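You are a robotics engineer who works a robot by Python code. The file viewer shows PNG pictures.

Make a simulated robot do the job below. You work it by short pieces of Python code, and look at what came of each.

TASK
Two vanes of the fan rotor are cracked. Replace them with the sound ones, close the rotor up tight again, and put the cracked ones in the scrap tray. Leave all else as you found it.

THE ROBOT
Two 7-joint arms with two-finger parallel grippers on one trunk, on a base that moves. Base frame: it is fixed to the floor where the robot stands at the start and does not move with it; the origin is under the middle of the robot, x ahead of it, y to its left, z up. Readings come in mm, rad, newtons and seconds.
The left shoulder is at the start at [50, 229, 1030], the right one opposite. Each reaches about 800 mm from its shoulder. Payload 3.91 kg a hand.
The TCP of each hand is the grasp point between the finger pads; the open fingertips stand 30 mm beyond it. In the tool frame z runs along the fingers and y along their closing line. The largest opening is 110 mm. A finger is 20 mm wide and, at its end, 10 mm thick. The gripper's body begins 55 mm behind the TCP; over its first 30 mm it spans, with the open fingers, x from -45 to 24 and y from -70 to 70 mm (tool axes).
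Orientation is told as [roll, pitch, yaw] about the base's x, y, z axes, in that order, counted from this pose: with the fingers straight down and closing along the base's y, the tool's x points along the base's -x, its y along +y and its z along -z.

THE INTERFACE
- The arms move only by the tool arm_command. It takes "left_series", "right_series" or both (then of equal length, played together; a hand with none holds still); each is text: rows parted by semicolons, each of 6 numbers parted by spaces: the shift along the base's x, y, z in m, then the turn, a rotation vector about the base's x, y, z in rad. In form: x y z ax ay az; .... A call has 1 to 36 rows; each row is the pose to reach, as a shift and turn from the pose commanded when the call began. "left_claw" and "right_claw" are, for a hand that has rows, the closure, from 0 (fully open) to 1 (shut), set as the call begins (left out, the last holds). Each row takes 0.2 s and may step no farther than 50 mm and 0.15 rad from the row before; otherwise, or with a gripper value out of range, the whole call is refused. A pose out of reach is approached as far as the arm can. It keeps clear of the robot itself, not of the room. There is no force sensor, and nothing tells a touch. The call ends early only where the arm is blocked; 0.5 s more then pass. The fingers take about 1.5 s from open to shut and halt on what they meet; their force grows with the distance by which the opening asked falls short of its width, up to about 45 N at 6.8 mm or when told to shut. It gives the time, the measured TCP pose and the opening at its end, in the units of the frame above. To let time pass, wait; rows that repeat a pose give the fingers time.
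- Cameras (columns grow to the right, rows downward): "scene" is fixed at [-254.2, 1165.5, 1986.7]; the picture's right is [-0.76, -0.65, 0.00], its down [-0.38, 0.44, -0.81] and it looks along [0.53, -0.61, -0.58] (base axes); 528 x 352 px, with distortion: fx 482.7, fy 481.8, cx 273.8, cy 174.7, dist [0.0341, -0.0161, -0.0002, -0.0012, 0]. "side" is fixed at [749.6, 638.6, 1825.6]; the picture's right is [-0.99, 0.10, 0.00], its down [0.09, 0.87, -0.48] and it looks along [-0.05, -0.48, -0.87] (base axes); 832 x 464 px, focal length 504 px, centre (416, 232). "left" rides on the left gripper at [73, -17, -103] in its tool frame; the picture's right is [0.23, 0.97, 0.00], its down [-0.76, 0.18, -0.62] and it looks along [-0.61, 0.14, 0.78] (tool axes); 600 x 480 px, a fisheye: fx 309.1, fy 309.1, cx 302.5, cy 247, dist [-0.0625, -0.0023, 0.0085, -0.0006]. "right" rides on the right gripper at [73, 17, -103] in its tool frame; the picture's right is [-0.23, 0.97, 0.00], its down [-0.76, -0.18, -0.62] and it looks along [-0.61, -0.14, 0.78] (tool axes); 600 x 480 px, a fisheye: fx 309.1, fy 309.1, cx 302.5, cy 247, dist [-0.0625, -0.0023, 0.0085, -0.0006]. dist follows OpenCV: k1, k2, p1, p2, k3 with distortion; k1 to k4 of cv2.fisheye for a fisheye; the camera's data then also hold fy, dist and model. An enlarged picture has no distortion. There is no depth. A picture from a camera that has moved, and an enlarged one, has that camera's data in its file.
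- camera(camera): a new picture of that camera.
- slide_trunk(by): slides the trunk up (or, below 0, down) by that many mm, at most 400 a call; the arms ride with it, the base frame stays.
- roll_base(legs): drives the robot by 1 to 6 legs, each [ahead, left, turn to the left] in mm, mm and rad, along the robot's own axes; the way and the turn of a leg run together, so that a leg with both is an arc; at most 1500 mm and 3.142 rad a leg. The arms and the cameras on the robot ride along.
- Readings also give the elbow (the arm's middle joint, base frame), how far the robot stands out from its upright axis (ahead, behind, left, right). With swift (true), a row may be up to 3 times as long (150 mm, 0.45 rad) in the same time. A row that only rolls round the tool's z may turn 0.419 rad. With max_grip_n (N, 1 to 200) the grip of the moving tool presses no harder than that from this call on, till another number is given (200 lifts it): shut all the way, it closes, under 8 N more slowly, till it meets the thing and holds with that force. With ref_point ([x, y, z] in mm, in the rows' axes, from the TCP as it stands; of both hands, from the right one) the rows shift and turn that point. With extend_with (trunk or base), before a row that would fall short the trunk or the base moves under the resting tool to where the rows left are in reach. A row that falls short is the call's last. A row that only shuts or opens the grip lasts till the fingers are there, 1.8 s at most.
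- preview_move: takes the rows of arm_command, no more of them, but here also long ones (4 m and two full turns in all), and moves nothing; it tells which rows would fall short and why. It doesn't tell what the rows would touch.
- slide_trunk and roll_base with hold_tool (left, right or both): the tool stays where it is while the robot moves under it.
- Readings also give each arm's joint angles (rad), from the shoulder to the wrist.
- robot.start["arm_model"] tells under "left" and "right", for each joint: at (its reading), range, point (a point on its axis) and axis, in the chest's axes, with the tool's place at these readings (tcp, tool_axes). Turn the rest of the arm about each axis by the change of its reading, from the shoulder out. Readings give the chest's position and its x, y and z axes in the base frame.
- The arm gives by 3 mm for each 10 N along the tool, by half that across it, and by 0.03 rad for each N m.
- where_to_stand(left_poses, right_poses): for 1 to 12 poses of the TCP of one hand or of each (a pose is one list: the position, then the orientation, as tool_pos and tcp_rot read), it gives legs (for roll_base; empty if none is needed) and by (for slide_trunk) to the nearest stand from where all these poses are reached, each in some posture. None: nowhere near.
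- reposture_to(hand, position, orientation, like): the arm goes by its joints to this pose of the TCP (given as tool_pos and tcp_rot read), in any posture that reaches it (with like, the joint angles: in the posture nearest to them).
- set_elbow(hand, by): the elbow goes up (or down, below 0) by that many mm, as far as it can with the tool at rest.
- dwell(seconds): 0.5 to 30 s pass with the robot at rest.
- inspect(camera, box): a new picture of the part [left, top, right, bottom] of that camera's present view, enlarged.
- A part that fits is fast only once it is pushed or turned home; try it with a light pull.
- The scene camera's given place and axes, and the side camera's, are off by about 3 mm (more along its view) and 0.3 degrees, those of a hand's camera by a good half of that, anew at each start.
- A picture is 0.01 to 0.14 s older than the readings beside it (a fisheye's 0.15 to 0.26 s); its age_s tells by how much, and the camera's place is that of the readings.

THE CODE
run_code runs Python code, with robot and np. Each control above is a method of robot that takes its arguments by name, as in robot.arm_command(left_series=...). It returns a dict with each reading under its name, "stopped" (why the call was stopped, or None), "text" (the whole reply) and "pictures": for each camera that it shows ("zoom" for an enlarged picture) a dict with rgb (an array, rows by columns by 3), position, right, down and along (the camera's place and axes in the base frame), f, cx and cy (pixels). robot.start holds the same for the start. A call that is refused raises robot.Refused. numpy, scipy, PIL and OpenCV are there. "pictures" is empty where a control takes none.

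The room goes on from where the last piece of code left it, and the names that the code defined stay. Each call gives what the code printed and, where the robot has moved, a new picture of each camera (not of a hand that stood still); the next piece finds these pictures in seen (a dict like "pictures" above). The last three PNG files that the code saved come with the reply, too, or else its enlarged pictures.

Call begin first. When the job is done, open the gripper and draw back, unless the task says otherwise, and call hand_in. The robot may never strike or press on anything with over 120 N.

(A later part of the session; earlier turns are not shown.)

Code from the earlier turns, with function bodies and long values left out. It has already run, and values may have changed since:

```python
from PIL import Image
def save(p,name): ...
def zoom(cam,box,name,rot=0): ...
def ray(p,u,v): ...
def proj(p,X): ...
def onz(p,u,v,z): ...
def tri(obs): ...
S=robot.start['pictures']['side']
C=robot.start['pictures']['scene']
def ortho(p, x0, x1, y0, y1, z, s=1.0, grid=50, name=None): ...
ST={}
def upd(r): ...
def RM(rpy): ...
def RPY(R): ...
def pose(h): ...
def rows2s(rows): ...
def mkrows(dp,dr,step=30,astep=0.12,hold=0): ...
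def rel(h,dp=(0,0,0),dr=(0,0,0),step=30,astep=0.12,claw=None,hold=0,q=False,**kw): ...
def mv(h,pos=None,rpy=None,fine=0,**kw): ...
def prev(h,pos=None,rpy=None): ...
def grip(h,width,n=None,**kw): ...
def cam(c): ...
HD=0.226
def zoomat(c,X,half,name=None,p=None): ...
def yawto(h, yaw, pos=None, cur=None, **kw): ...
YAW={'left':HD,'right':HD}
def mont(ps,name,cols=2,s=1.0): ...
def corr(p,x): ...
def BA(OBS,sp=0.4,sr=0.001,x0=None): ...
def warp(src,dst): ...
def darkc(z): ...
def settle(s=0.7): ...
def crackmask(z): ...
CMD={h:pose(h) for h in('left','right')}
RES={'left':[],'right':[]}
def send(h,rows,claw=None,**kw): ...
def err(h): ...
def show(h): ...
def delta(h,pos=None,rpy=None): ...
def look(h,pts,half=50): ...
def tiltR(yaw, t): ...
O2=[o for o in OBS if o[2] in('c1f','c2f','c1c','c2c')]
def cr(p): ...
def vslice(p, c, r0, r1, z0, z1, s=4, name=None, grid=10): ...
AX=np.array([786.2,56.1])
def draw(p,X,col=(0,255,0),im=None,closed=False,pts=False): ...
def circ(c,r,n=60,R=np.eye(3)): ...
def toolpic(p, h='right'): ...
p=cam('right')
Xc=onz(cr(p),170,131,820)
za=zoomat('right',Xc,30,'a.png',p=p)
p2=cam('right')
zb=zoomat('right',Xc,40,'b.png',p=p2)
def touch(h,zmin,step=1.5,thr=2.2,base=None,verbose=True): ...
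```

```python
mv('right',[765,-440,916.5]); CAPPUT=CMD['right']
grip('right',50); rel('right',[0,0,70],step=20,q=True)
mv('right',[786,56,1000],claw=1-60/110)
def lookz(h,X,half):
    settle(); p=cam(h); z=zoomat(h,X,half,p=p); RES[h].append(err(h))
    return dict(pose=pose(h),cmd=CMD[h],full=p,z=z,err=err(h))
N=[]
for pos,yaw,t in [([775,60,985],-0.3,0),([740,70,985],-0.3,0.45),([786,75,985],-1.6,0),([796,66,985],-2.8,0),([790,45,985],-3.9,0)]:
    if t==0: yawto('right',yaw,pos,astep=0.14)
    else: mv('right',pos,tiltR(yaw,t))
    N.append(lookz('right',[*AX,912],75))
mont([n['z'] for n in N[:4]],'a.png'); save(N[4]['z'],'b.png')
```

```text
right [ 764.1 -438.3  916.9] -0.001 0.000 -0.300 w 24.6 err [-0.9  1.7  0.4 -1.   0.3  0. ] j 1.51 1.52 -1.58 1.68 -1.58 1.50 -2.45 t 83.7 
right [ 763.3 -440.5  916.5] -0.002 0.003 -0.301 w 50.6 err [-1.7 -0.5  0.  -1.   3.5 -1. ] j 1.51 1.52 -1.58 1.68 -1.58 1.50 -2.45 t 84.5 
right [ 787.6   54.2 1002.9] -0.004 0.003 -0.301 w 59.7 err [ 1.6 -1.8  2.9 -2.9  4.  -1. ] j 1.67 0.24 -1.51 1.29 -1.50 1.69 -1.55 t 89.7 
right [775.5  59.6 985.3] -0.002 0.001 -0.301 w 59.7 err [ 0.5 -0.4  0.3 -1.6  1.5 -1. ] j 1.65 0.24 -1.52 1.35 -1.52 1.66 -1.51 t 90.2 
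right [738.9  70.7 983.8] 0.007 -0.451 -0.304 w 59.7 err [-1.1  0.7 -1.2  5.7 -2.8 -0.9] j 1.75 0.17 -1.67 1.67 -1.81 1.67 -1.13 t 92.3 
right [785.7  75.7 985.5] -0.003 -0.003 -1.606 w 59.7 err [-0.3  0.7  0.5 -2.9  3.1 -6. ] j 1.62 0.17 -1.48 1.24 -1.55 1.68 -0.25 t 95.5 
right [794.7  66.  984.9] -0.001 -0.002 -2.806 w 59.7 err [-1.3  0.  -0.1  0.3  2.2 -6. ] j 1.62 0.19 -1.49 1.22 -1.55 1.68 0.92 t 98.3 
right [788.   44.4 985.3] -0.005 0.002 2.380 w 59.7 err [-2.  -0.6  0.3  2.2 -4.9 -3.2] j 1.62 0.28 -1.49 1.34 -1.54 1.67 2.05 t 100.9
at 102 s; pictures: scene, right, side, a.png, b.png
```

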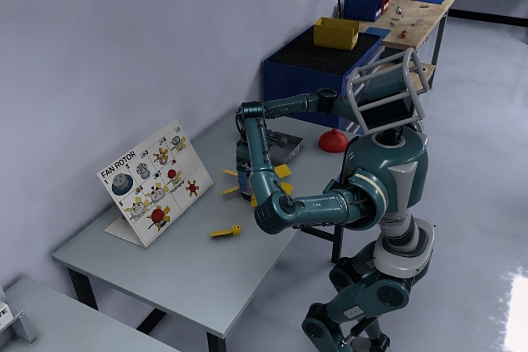

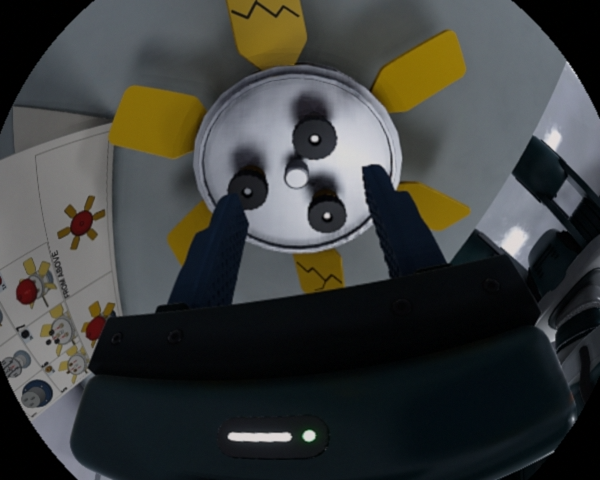

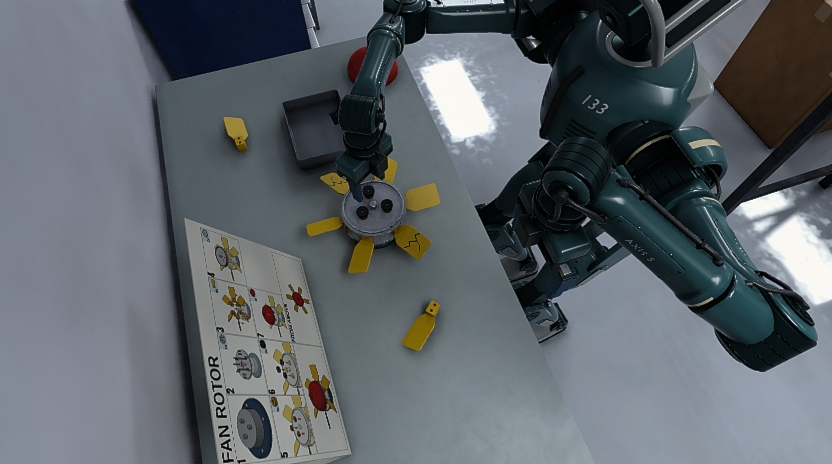

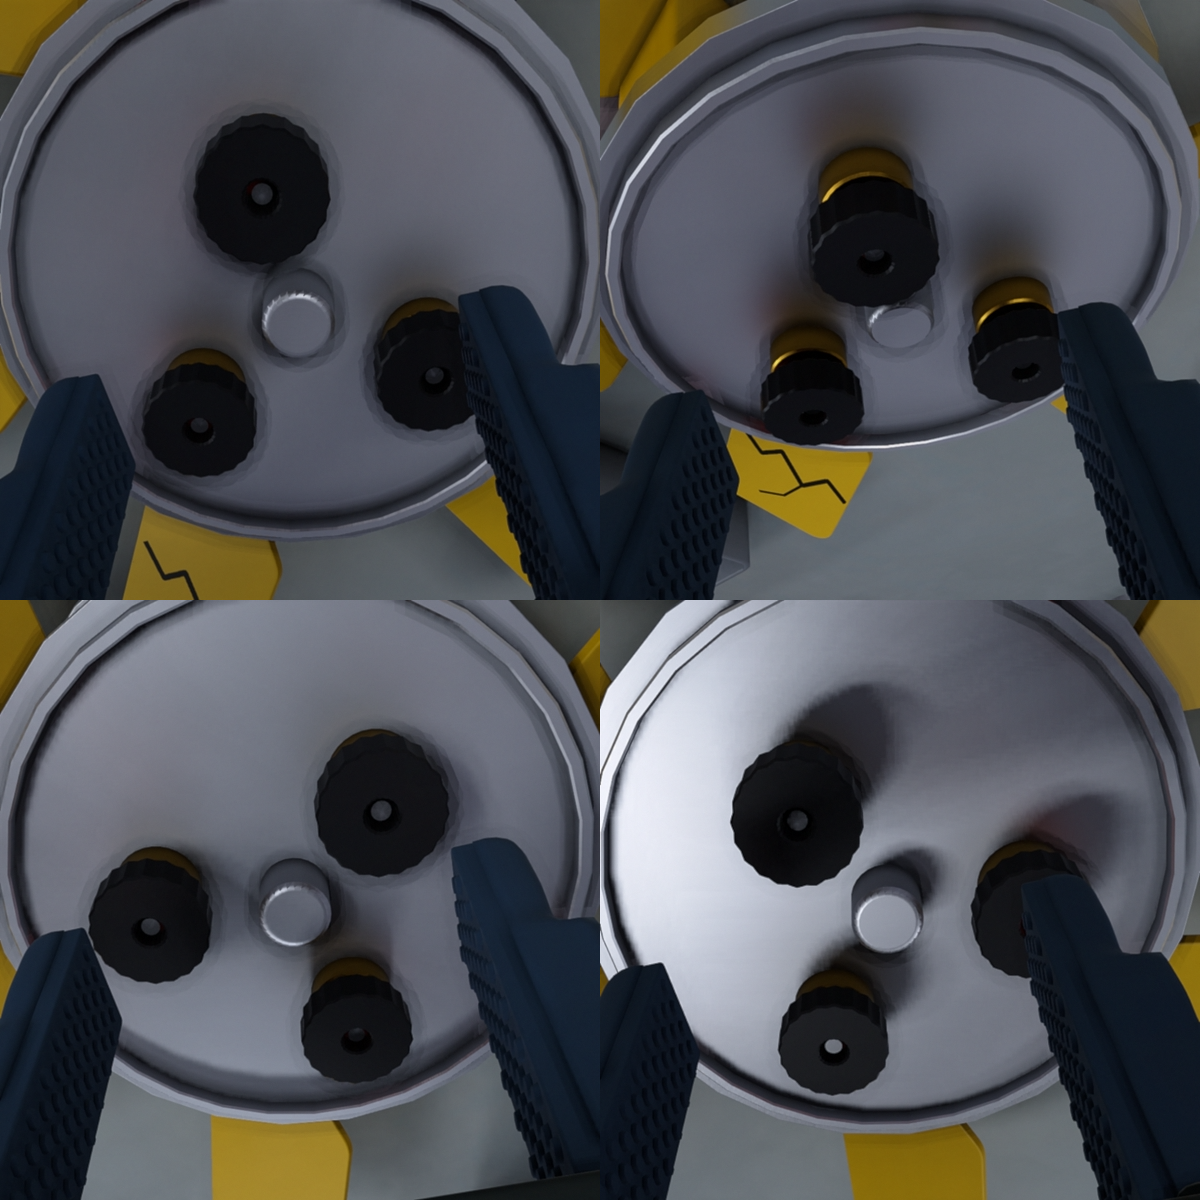

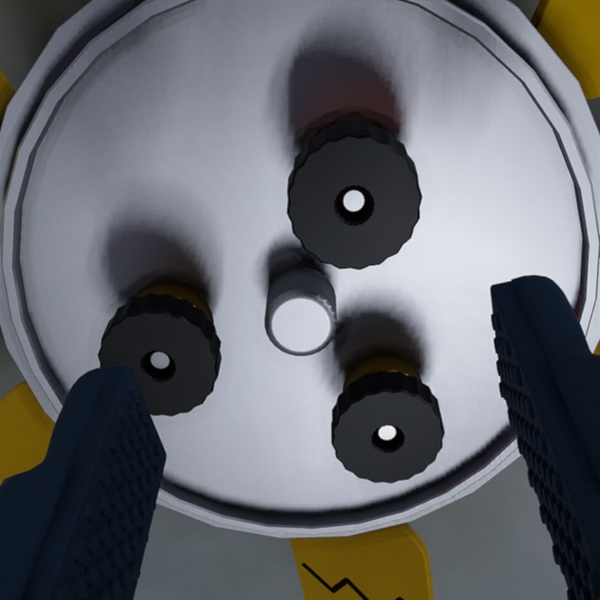

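```python
pk={'sA':{0:(262,194),1:(276,255),2:(150,327),3:(234,446),4:(387,432)},'sB':{0:(434,374),2:(381,211),3:(198,220),4:(159,360)},'sC':{0:(200,423),2:(356,434),4:(353,201)},
'kn':{0:(297,322),1:(300,324),2:(296,314),3:(289,320),4:(301,323)},
'nA':{0:(261,197),1:(275,262),2:(150,332),3:(233,451),4:(388,439)},'nB':{0:(433,381),1:(425,372),2:(381,214),3:(196,223),4:(158,365)},'nC':{0:(199,429),1:(214,415),2:(356,440),4:(354,205)}}
O3=list(O2)
for k in pk:
    for i,(u,v) in pk[k].items(): O3.append((20+i,N[i]['z'],k,u,v))
O3+= [(20,N[0]['z'],'c2e',147,542)]*0+[(21,N[1]['z'],'c2f',202,484)]
CR,PT=BA(O3,sp=0.7,sr=0.0015)
for n,v in PT.items(): print(n,v.round(2).tolist())
c=(PT['sA']+PT['sB']+PT['sC'])/3; print(c,[ (np.linalg.norm((PT[k]-c)[:2]).round(2),np.degrees(np.arctan2(*(PT[k]-c)[1::-1])).round(1)) for k in('sA','sB','sC')])
mont([vslice(cr(N[1]['z']),PT[k][:2],-25,25,885,945,8,grid=5) for k in('nA','nC','kn')],'a.png',3)
ortho(cr(N[2]['z']),720,850,-10,120,PT['nA'][2],6,10,'b.png')
```

```text
cam [0.03, 0.71, 1.65] [-2.23, 0.44, 0.05] sd [0.53, 0.86, 1.15] [2.08, 2.04, 2.21] rms 0.6330634304893155
 view 0 [0.23, 0.37, 0.2] [-0.5, 0.2, 0.4]
 view 1 [0.14, 0.13, 0.01] [-0.2, 0.2, 0.0]
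 view 2 [-0.5, -0.27, -0.36] [0.5, -0.3, -1.0]
 view 3 [-0.47, 0.39, 0.47] [-0.7, -0.4, -0.7]
 view 4 [-0.08, 0.36, -0.04] [-0.4, 0.2, -0.3]
 view 5 [0.29, -0.23, -0.06] [0.4, 0.5, 0.1]
 view 6 [-0.42, -0.33, -0.18] [0.5, -0.6, 0.1]
 view 7 [-0.2, -0.18, 0.9] [-0.3, -0.2, -0.1]
 view 8 [-0.44, -0.14, -0.08] [0.2, -0.7, 0.1]
 view 9 [0.2, 0.11, 0.07] [-0.2, 0.3, -0.0]
 view 10 [0.33, 0.46, -0.05] [-0.5, 0.2, 0.4]
 view 11 [-0.05, -0.15, -0.07] [0.2, -0.0, -0.1]
 view 12 [0.46, -0.37, -0.33] [0.3, 0.5, 1.0]
 view 13 [0.27, 0.06, -0.0] [-0.1, 0.4, 0.1]
 view 20 [0.23, -0.25, -0.34] [0.2, 0.2, 0.0]
 view 21 [-0.14, 0.23, -0.01] [-0.2, -0.2, -0.3]
 view 22 [0.09, 0.12, 0.02] [-0.0, -0.1, 0.2]
 view 23 [0.24, 0.3, 0.3] [-0.2, 0.1, 0.0]
 view 24 [-0.2, -0.45, -0.07] [0.4, -0.2, -0.0]
c1c [706.09, 139.87, 881.69]
c1f [700.24, 140.42, 885.41]
c2c [866.59, -27.75, 881.56]
c2f [872.24, -28.31, 885.54]
kn [786.43, 56.44, 912.7]
nA [756.89, 65.45, 922.37]
nB [808.97, 77.7, 922.4]
nC [793.43, 26.67, 922.22]
sA [757.03, 65.48, 920.3]
sB [808.93, 77.73, 920.11]
sC [793.53, 26.75, 920.01]
[786.5  56.7 920.1] [(np.float64(30.76), np.float64(163.3)), (np.float64(30.78), np.float64(43.2)), (np.float64(30.72), np.float64(-76.8))]
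at 102 s; pictures: a.png, b.png
```

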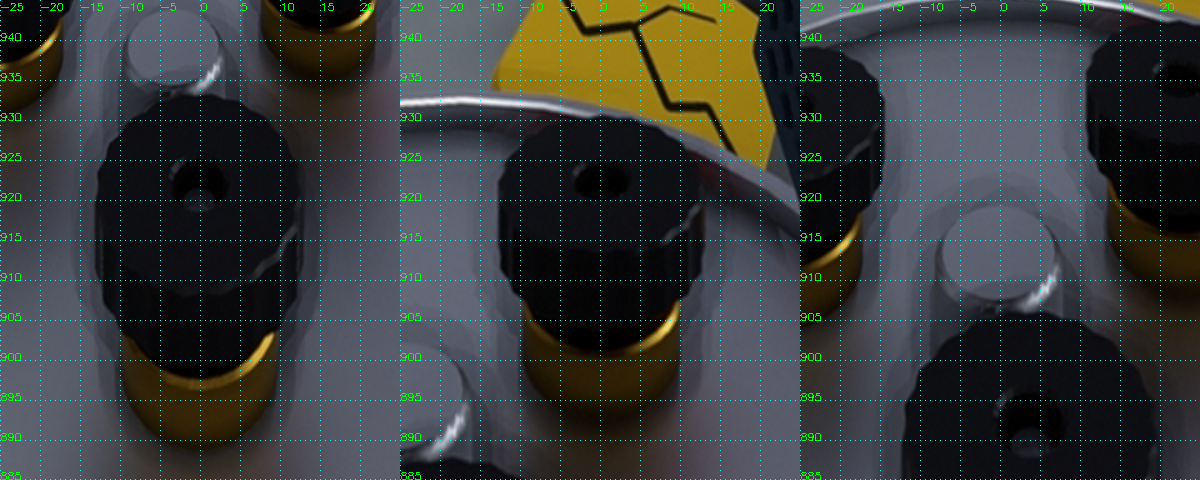

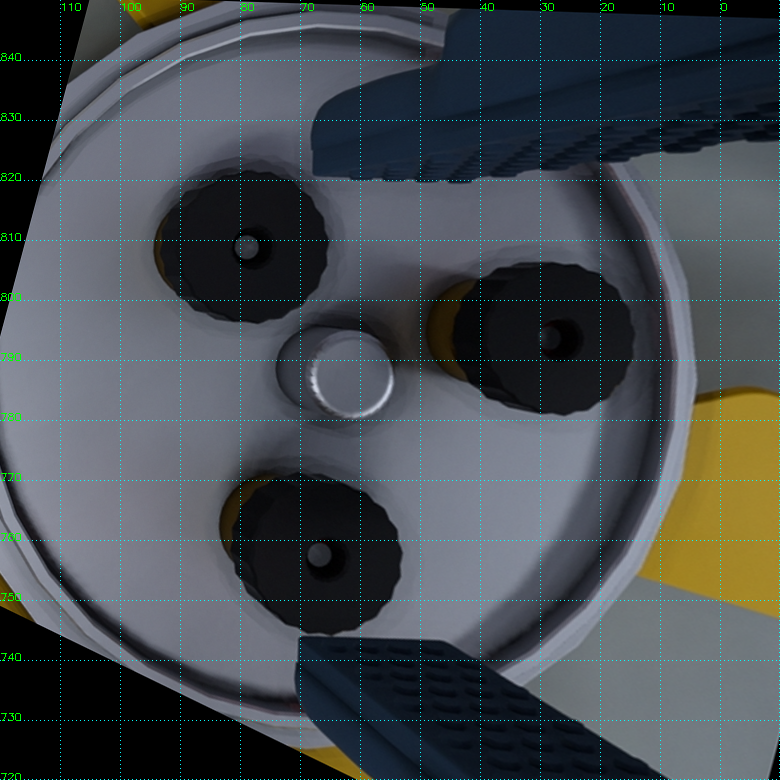

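```python
AX=np.array([786.5,56.6]); STUD={k:AX+30.75*np.array([np.cos(a),np.sin(a)]) for k,a in zip('ABC',np.radians([163.23,43.23,-76.77]))}
def leftview(az,r,z,t=0.95):
    R=tiltR(np.radians(az)-np.pi,t); c=np.array([AX[0]+r*np.cos(np.radians(az)),AX[1]+r*np.sin(np.radians(az)),z])
    return c-R@np.array([73,-17,-103.]),R
pL,RL=leftview(103,290,960); print(pL)
prev('left',pL+[0,0,80],RL)
prev('left',pL,RL)
```

```text
[766.2 220.  959.5]
every row is in reach
every row is in reach
at 102 s; pictures: scene, side
```

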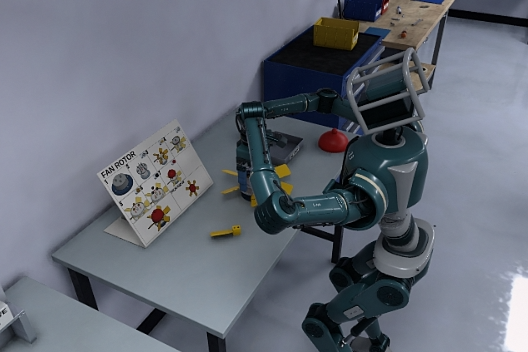

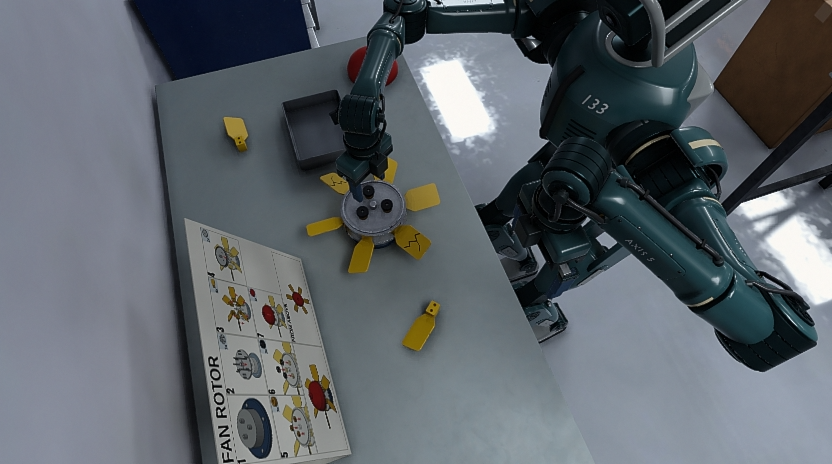

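```python
mv('left',pL+[-20,30,90],RL,q=True); mv('left',pL,RL,step=20)
yawto('right',-4.4,[*STUD['A'],965],claw=1-38/110); settle()
def lz(X,half,name=None):
    z=zoomat('left',X,half)
    z=dict(z); H,Wd=np.asarray(z['rgb']).shape[:2]
    z['rgb']=np.ascontiguousarray(np.asarray(z['rgb'])[::-1,::-1]); z['right']=-np.array(z['right']); z['down']=-np.array(z['down']); z['cx']=Wd-1-z['cx']; z['cy']=H-1-z['cy']
    if name: save(z,name)
    return z
L0=lz([*AX,915],55,'a.png')
z=zoomat('right',[*STUD['A'],922],55)
im=draw(cr(z),circ([*STUD['A'],922.3],12.5)); Image.fromarray(im).save('b.png')
```

```text
left [768.6 220.7 957. ] -0.004 -0.955 -1.338 w 110.0 err [ 2.4  0.7 -2.5 -5.4  1.1  2.6] j 1.45 0.81 -1.57 1.40 2.41 -1.03 -1.28 t 106.5 
right [757.9  64.3 964.9] 0.002 0.003 1.877 w 38.2 err [ 0.8 -1.2 -0.1 -3.5  1.  -6.2] j 1.59 0.24 -1.51 1.41 -1.56 1.65 2.66 t 108.0
at 109 s; pictures: scene, right, left, side, a.png, b.png
```

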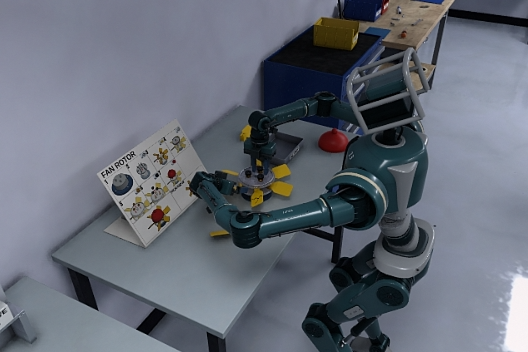

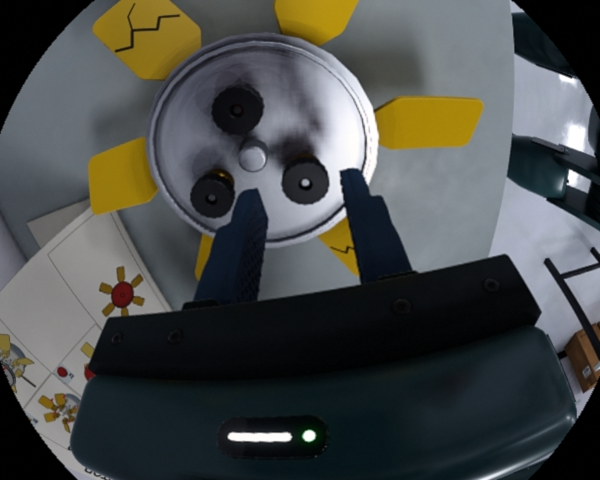

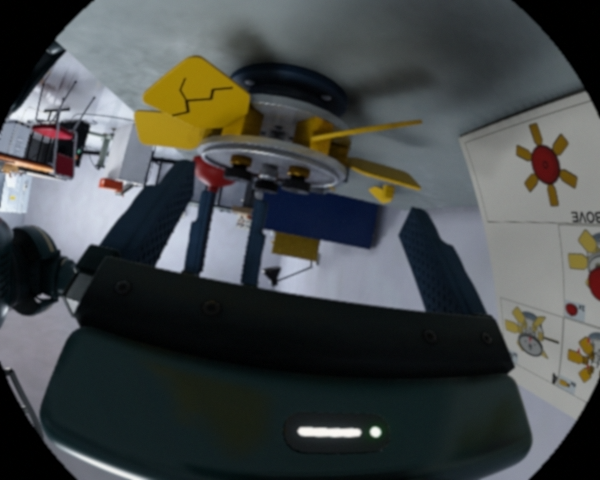

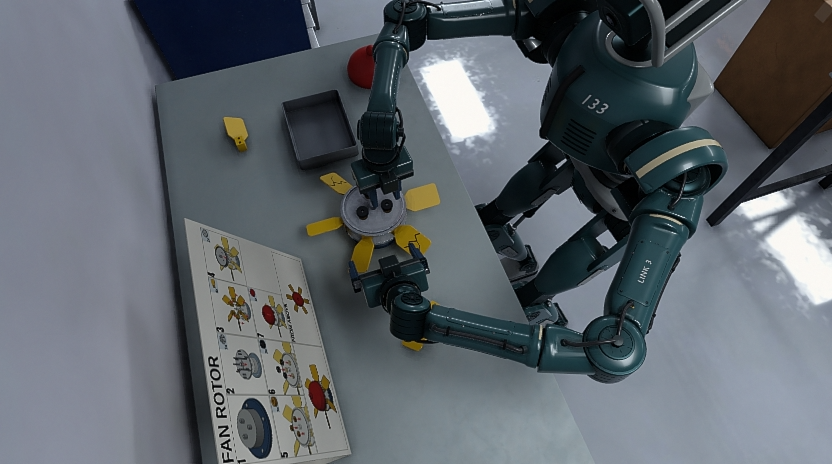

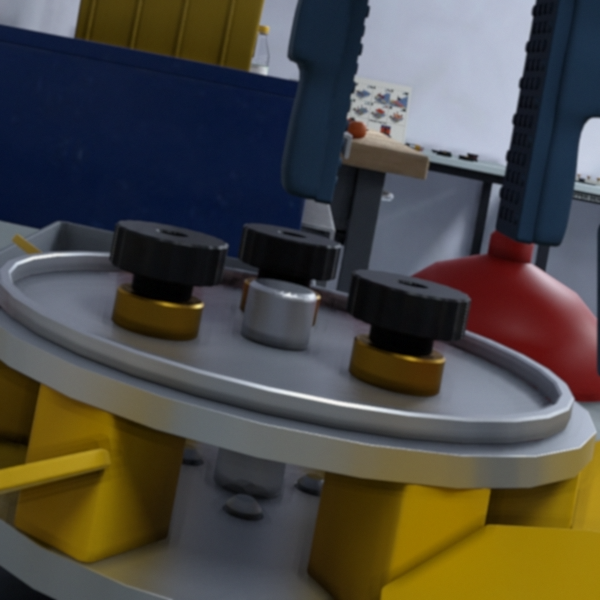

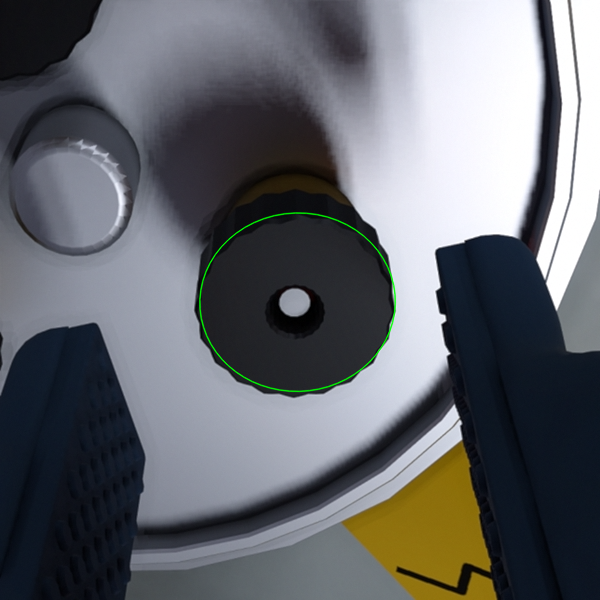

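```python
mv('right',[*STUD['A'],945],step=10); settle(); show('right')
L1=lz([*AX,915],50,'a.png')
mont([vslice(L1,STUD[k],-35,35,890,945,8,grid=5) for k in 'AB'],'b.png')
```

```text
right [755.9  65.8 943.9] 0.001 0.003 1.878 w 38.2 err [-1.2  0.3 -1.1 -3.2  0.  -5.2] j 1.56 0.24 -1.52 1.42 -1.59 1.61 2.67 t 109.6 
right [756.2  66.  944.2] 0.001 0.001 1.878 w 38.2 err [-0.9  0.5 -0.8 -1.3  0.6 -5.2] j 1.56 0.24 -1.52 1.42 -1.59 1.61 2.67 t 110.3
at 110 s; pictures: scene, right, side, a.png, b.png
```

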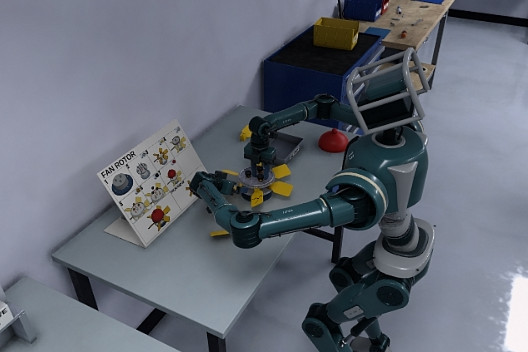

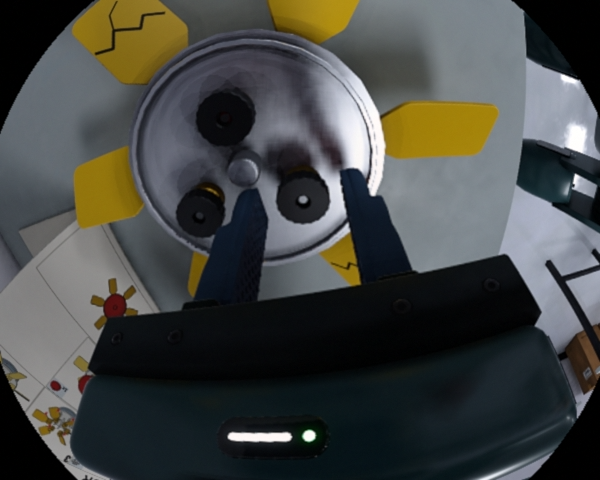

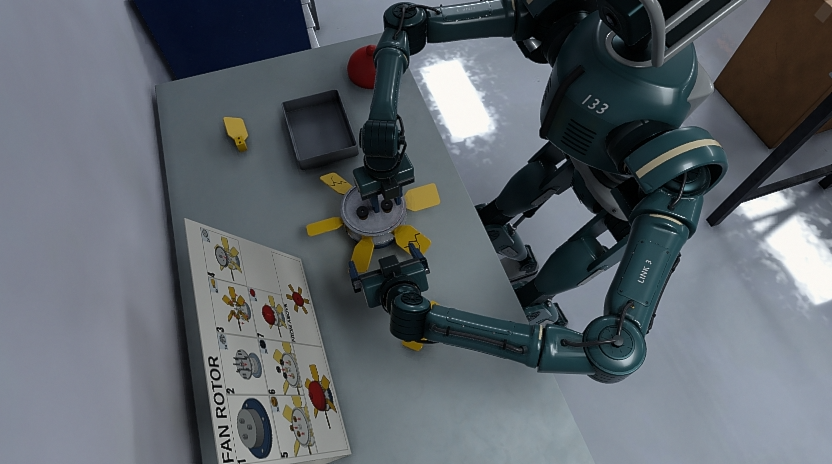

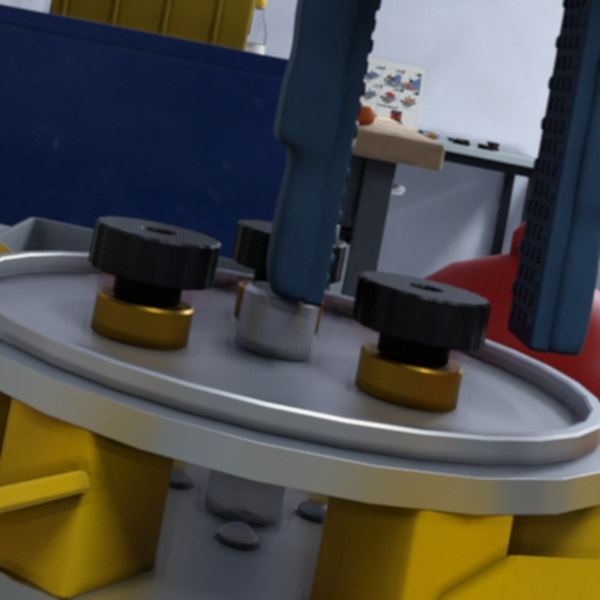

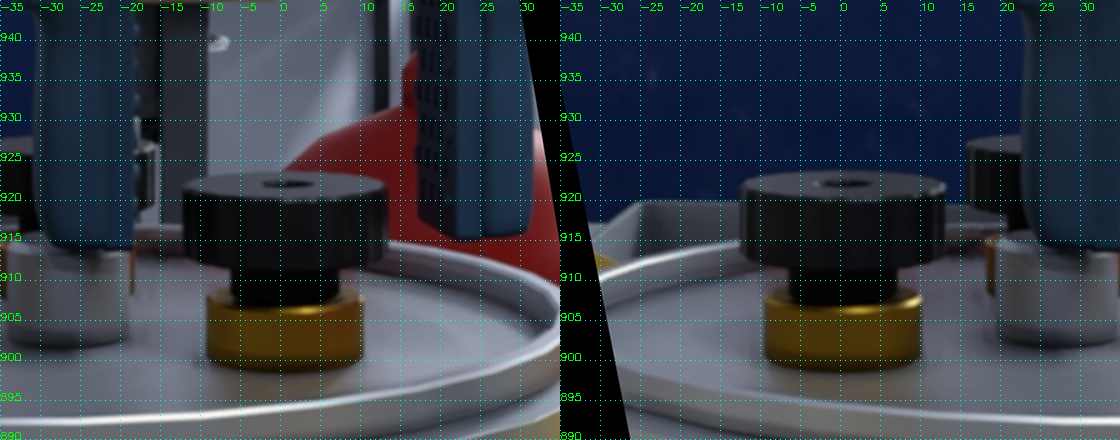

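```python
grip('right',0,n=200); settle(); show('right')
za=zoomat('right',[*STUD['A'],922],45)
def spin(h,ang,dz=0,astep=0.4,q=False,**kw):
    n=int(np.ceil(abs(ang)/astep))
    # turn about the tool's own z (vertical)
    rows=[np.r_[0,0,dz*i/n/1000,0,0,ang*i/n] for i in range(1,n+1)]
    r=send(h,rows,**kw)
    if not r['stopped']: YAW[h]+=ang
    if not q or r['stopped']: show(h)
    return r
spin('right',0.6,astep=0.1); settle(); show('right')
zb=zoomat('right',[*STUD['A'],922],45)
mont([za,zb],'a.png')
L2=lz([*AX,915],50,'b.png')
```

```text
right [755.9  66.  944.3] 0.001 0.001 1.878 w 24.5 err [-1.2  0.5 -0.7 -1.3  0.6 -5.2] j 1.56 0.24 -1.52 1.42 -1.59 1.61 2.67 t 111.1 
right [755.9  66.  944.3] 0.001 0.001 1.878 w 24.5 err [-1.2  0.5 -0.7 -1.3  0.6 -5.2] j 1.56 0.24 -1.52 1.42 -1.59 1.61 2.67 t 111.8 
right [755.8  65.5 944.3] 0.001 0.000 2.481 w 24.5 err [-1.3  0.  -0.7 -0.8  0.6 -2.2] j 1.56 0.25 -1.53 1.43 -1.59 1.61 2.07 t 113.4 
right [755.9  65.5 944.3] 0.001 0.000 2.482 w 24.5 err [-1.2  0.  -0.7 -0.8  0.6 -1.2] j 1.56 0.25 -1.53 1.42 -1.58 1.61 2.07 t 114.1
at 114 s; pictures: scene, right, side, a.png, b.png
```

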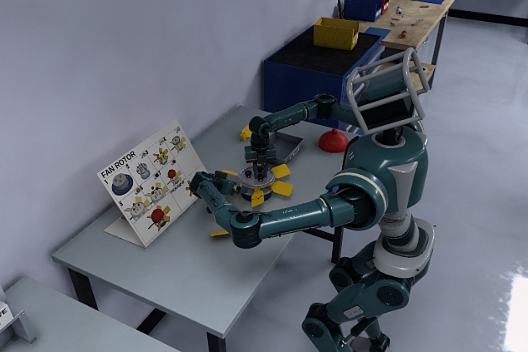

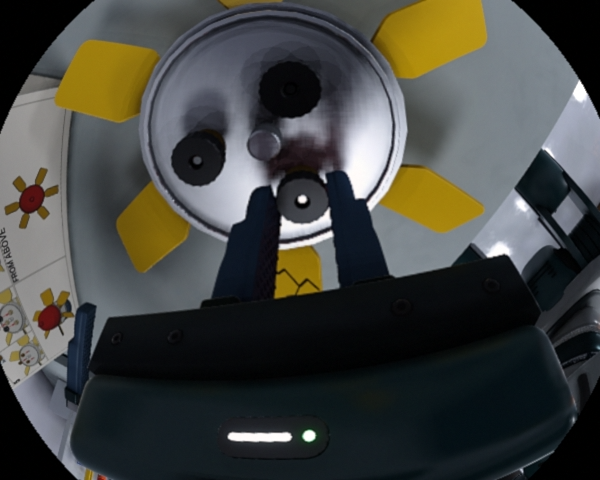

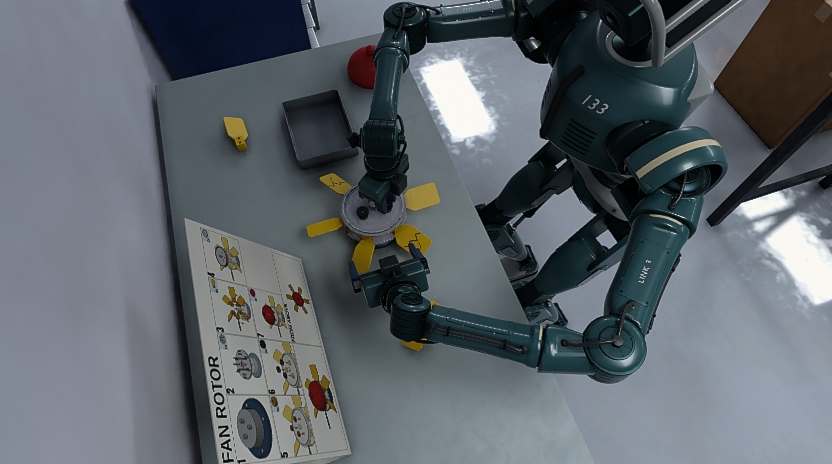

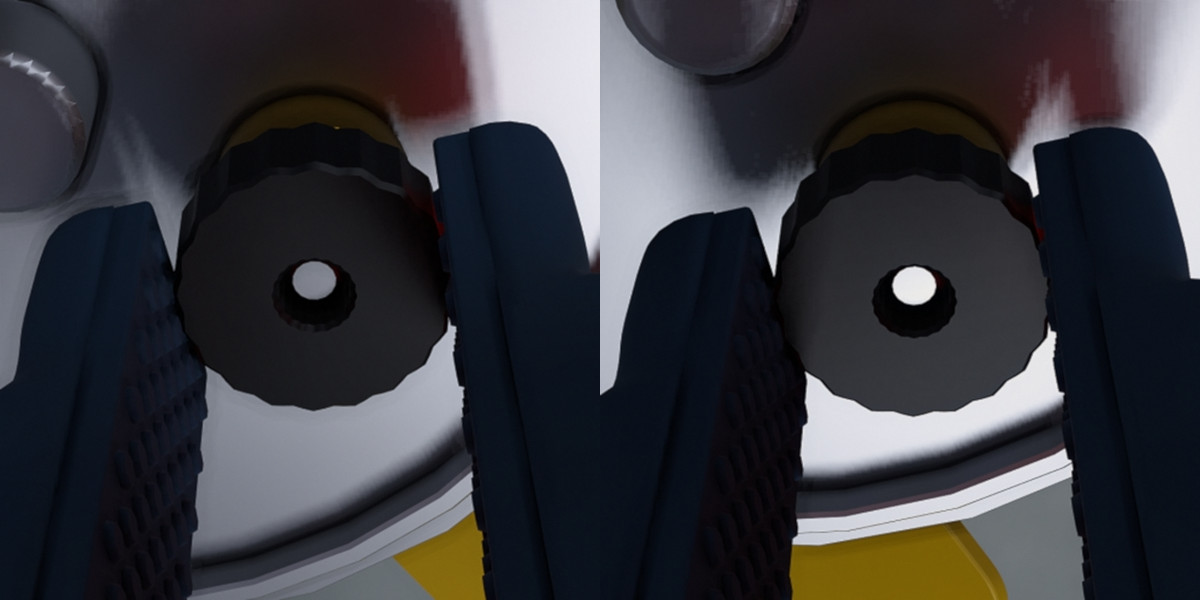

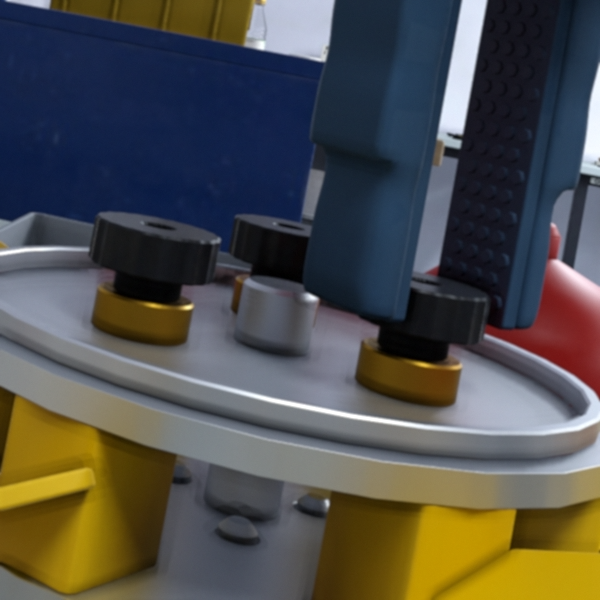

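```python
spin('right',2.4,dz=0.6,astep=0.3); spin('right',2.35,dz=0.6,astep=0.3); settle(); show('right')
zb2=zoomat('right',[*STUD['A'],922],45)
mont([za,zb2],'a.png')
L3=lz([*AX,915],50)
mont([vslice(L,STUD['A'],-35,35,890,945,8,grid=5) for L in (L2,L3)],'b.png')
```

```text
right [755.8  64.6 946.3] 0.004 -0.001 -1.400 w 24.5 err [-1.3 -0.9  0.7 -0.3 -4.1 -0. ] j 1.57 0.25 -1.53 1.43 -1.58 1.61 -0.34 t 116.0 
right [756.   64.7 946.8] 0.002 -0.001 0.956 w 24.5 err [-1.1 -0.8  0.6  2.   1.1  6. ] j 1.57 0.25 -1.53 1.42 -1.58 1.61 -2.69 t 118.2 
right [756.1  64.7 946.8] 0.002 0.001 0.956 w 24.5 err [-1.  -0.8  0.6  0.3  2.2  6. ] j 1.57 0.25 -1.53 1.42 -1.58 1.61 -2.69 t 118.9
at 119 s; pictures: scene, right, side, a.png, b.png
```

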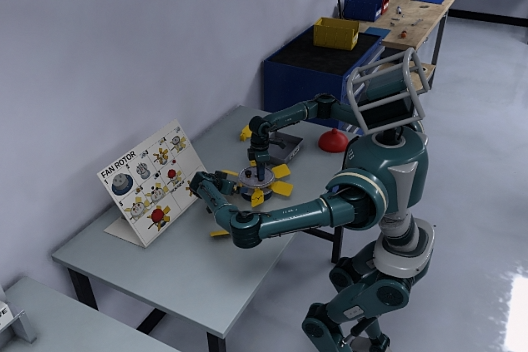

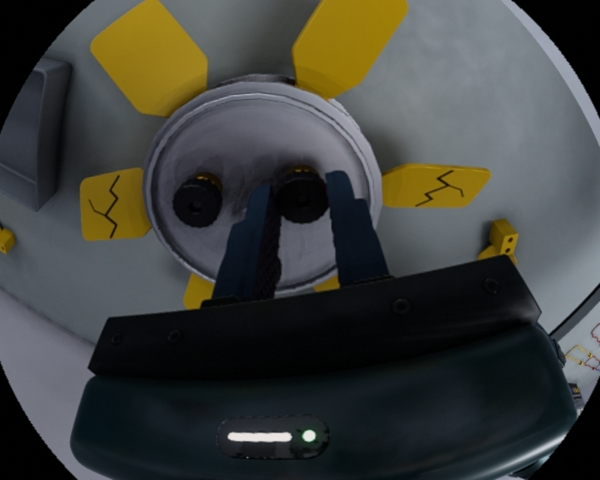

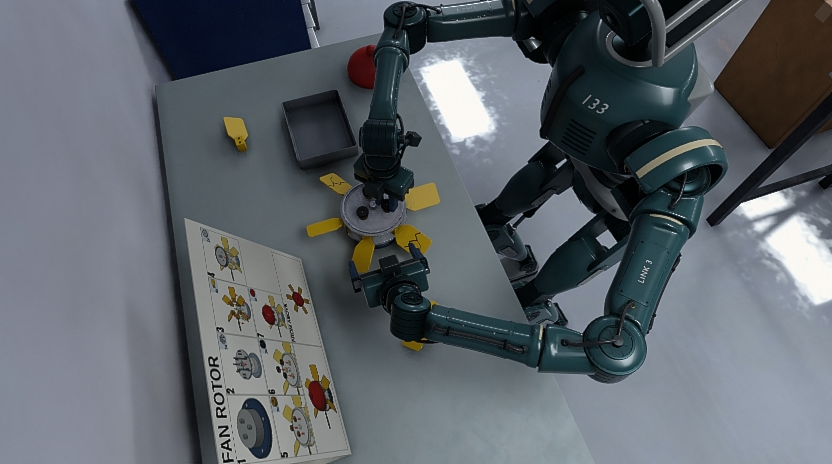

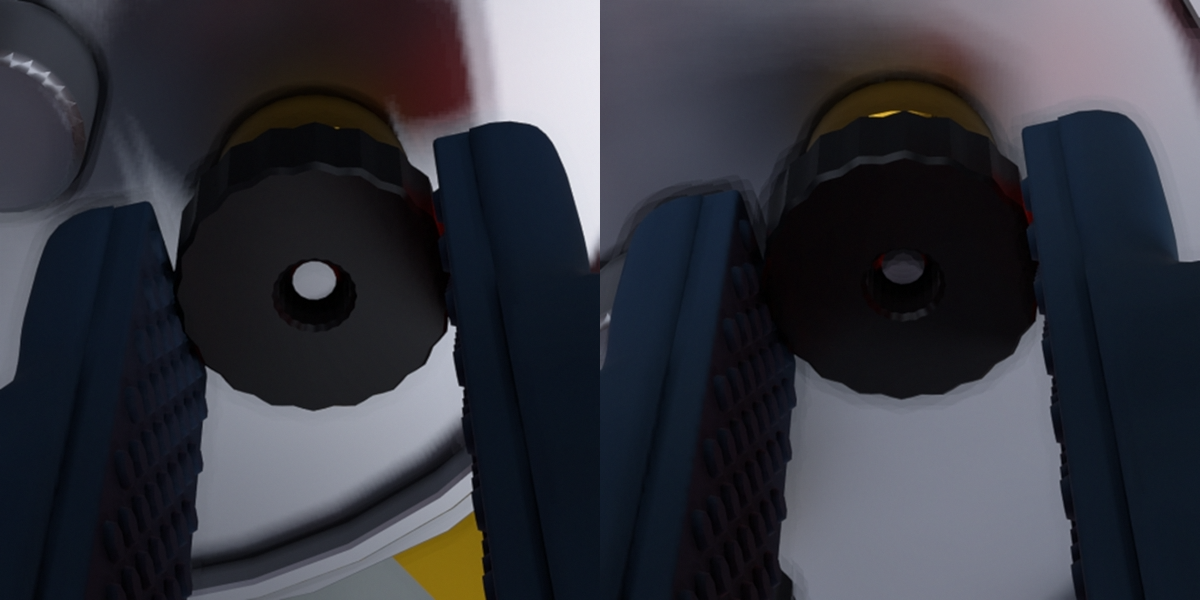

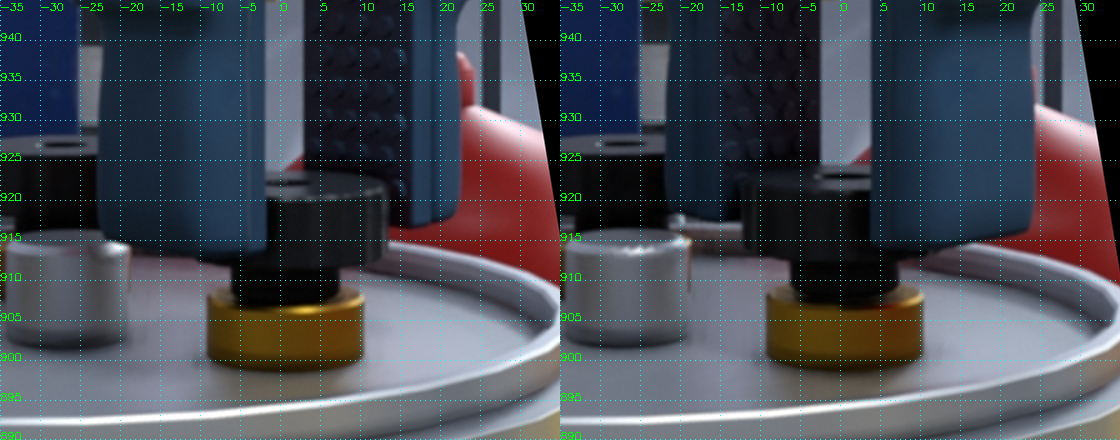

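```python
def pulltest(h='right',d=4):
    settle(0.5); z0=pose(h)[0][2]; rel(h,[0,0,d],step=2,q=True); settle(0.5); z1=pose(h)[0][2]
    return z1-z0
print('pull',pulltest()); La=lz([*AX,915],50); rel('right',[0,0,-4],step=2)
YLO,YHI=-4.55,1.05
def stroke_out(k,zt):
    grip('right',34); spin('right',YLO-YAW['right'],q=True)
    mv('right',[*STUD[k],zt],[0,0,YLO],q=True); grip('right',0)
    spin('right',YHI-YLO,dz=0.9,astep=0.35)
stroke_out('A',946); settle(); Lb=lz([*AX,915],50)
print('pull',pulltest()); Lc=lz([*AX,915],50); rel('right',[0,0,-4],step=2)
mont([vslice(L,STUD['A'],-25,25,895,940,8,grid=5) for L in (La,Lb,Lc)],'b.png',3)
```

```text
pull 0.7000000000000455
right [755.7  65.4 946.8] 0.005 -0.003 0.946 w 24.5 err [-1.4 -0.1  0.6  5.4  2.3 -4. ] j 1.57 0.25 -1.53 1.42 -1.58 1.61 -2.69 t 121.1 
right [757.2  64.8 946.4] 0.001 -0.004 0.948 w 33.7 err [ 0.1 -0.7  0.2  3.8 -1.5 -2. ] j 1.57 0.25 -1.53 1.42 -1.58 1.61 -2.69 t 122.1 
right [756.7  64.7 946.9] 0.000 -0.003 1.732 w 24.8 err [-0.4 -0.8  0.9  3.   0.5 -1.2] j 1.55 0.25 -1.51 1.43 -1.60 1.62 2.81 t 126.2 
right [756.   64.8 946.8] -0.003 -0.001 1.053 w 24.8 err [-1.1 -0.7 -0.1 -0.6 -3.1  3. ] j 1.56 0.25 -1.53 1.43 -1.58 1.61 -2.79 t 129.9 
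pull 0.40000000000009095
right [756.1  64.9 946.8] -0.002 -0.002 1.053 w 24.8 err [-1.  -0.6 -0.1  0.7 -2.7  3. ] j 1.56 0.25 -1.53 1.43 -1.59 1.61 -2.79 t 132.8
at 133 s; pictures: scene, right, side, b.png
```

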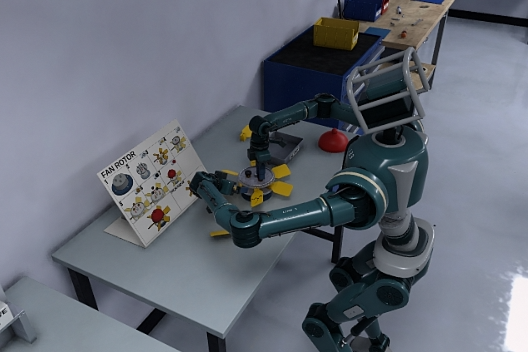

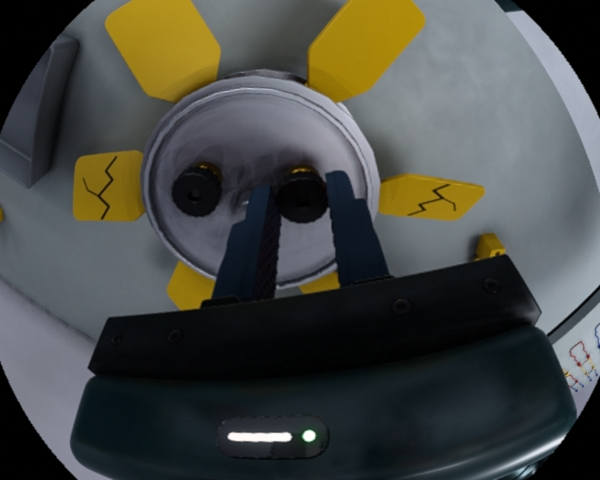

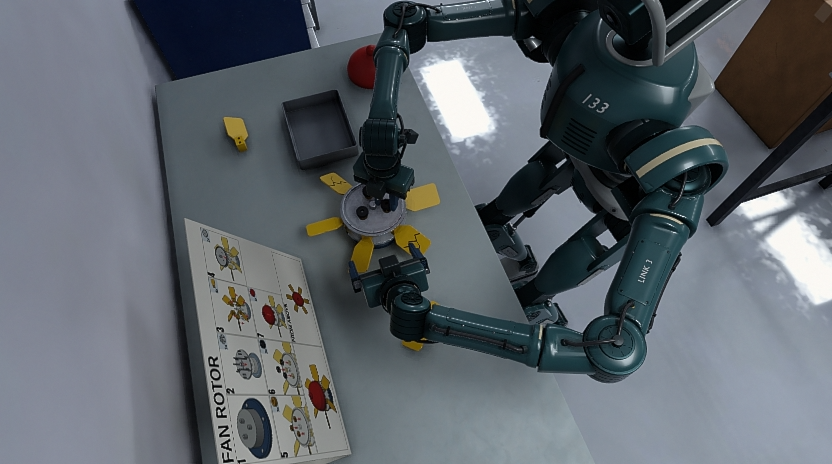

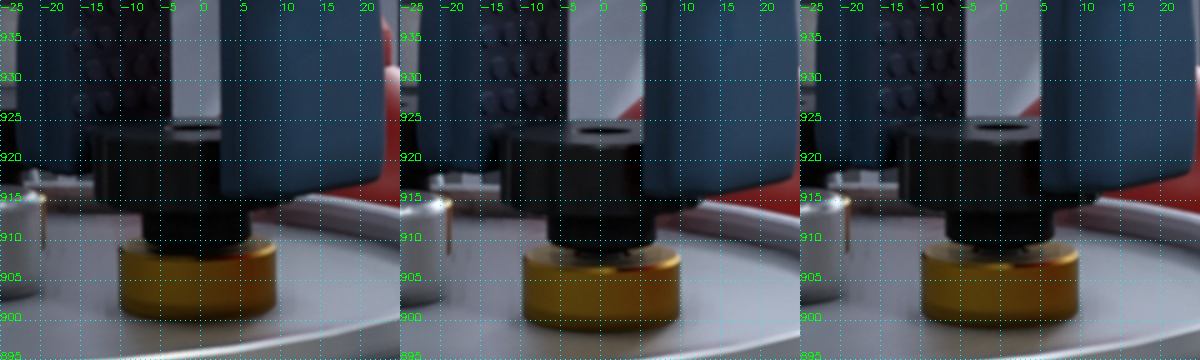

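```python
_show=show
def quiet(f,*a,**k):
    global show
    s=show; show=lambda h: (s(h) if ST['stopped'] else None)
    try: return f(*a,**k)
    finally: show=s
def unscrew(k,zt,n0,nmax,test_from=0):
    for i in range(n0,nmax):
        quiet(stroke_out,k,zt); zt+=0.89
        if ST['stopped']: return False,zt,i+1
        e=err('right'); w=ST['right_grip_width']
        if i>=test_from:
            d=pulltest(); print('stroke',i+1,'zt %.1f'%zt,'err',e,'w',w,'pull %.1f'%d)
            if d>2.4: return True,zt,i+1
            rel('right',[0,0,-4],step=2,q=True)
        else: print('stroke',i+1,'zt %.1f'%zt,'err',e,'w',w)
    return False,zt,nmax
free,zt,ns=unscrew('A',946.9,2,8); print(free,zt,ns)
settle(); La=lz([*AX,915],50,'a.png'); vslice(La,STUD['A'],-25,25,895,945,8,'b.png',grid=5)
```

```text
stroke 3 zt 947.8 err [-1.6  0.4  0.8 -3.8  3.4 -3. ] w 24.8 pull 1.7
stroke 4 zt 948.7 err [-1.1 -0.2 -0.1 -3.1  0.6  1. ] w 24.2 pull 0.5
stroke 5 zt 949.6 err [-0.6  0.5  1.2 -0.5 -0.9  1. ] w 24.3 pull 3.6
True 949.5699999999999 5
at 167 s; pictures: scene, right, side, a.png, b.png
```

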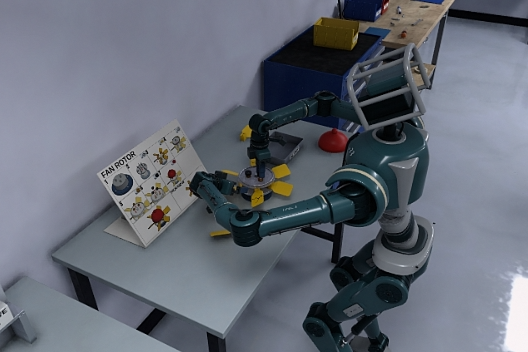

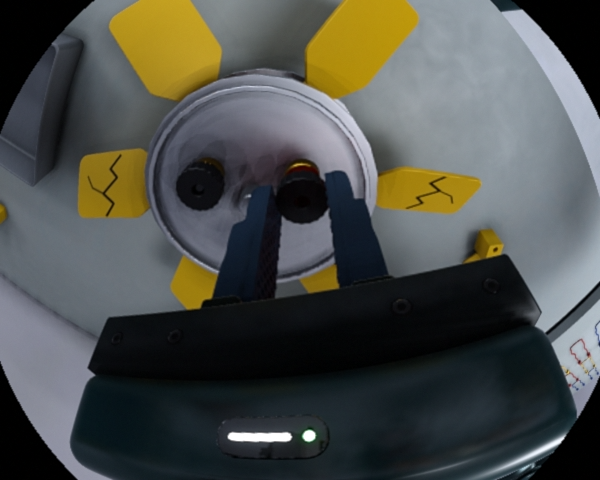

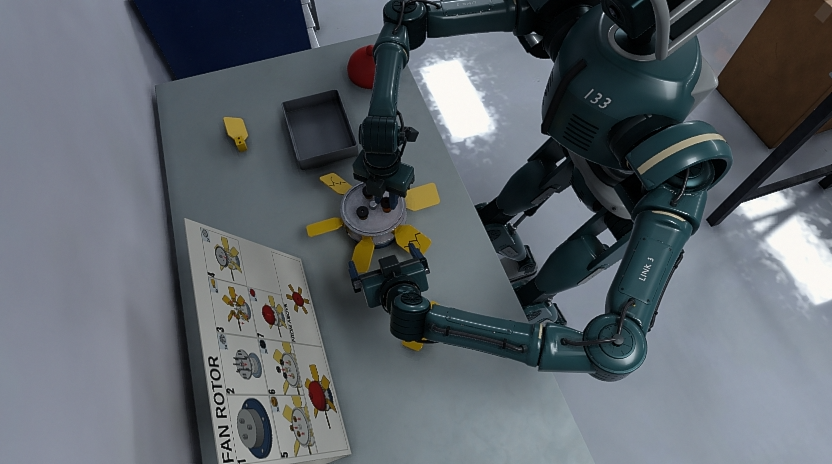

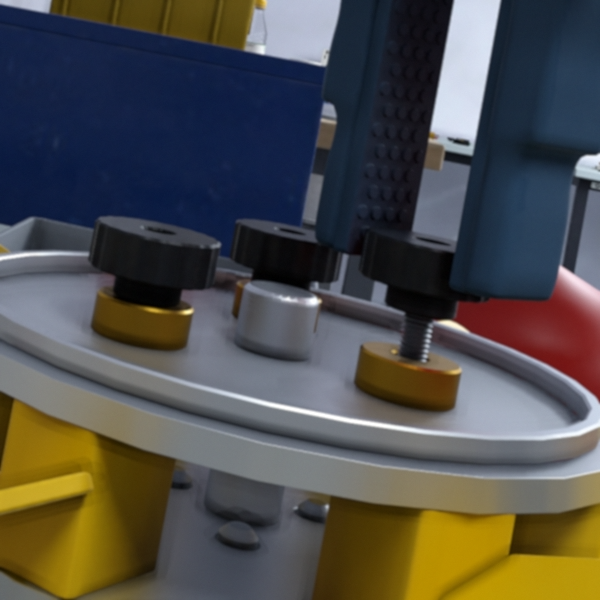

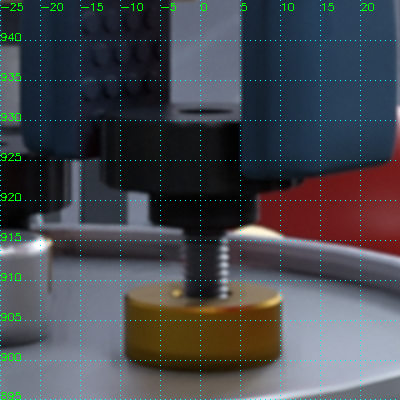

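```python
def T(n,l): return np.array([n*np.cos(HD)-l*np.sin(HD), n*np.sin(HD)+l*np.cos(HD)])
NUTP={k:T(n,-235) for k,n in zip('ABC',(595,632,669))}; WASP={k:T(n,-305) for k,n in zip('ABC',(595,632,669))}
rel('right',[0,0,8],step=2,q=True); rel('right',[0,0,25],step=10)
settle(); NUTHELD=zoomat('right',CMD['right'][0]+[0,0,-23],45,'a.png')
yawto('right',HD,[*NUTP['A'],985],q=True); mv('right',[*NUTP['A'],866],step=20)
log=touch('right',850,1.0,2.0)
```

```text
right [756.4  65.1 985.8] 0.000 0.000 1.047 w 24.3 err [-0.7 -0.4 -0.8 -0.  -0.  -3. ] j 1.61 0.24 -1.50 1.42 -1.55 1.65 -2.79 t 169.0 
right [631.  -97.5 864.1] -0.002 -0.002 0.226 w 23.9 err [-1.5 -1.8 -1.9 -1.5 -2.4 -0. ] j 1.40 0.81 -1.67 2.24 -1.80 1.47 -1.69 t 173.2 
base -1.6 865.0:-0.2 864.0:-0.1 863.0:1.2
right [631.5 -96.9 864.2] -0.002 -0.002 0.226 w 23.9 err [-1.  -1.2  1.2 -1.5 -2.4 -0. ] j 1.40 0.81 -1.67 2.24 -1.80 1.48 -1.69 t 175.0
at 175 s; pictures: scene, right, side, a.png
```

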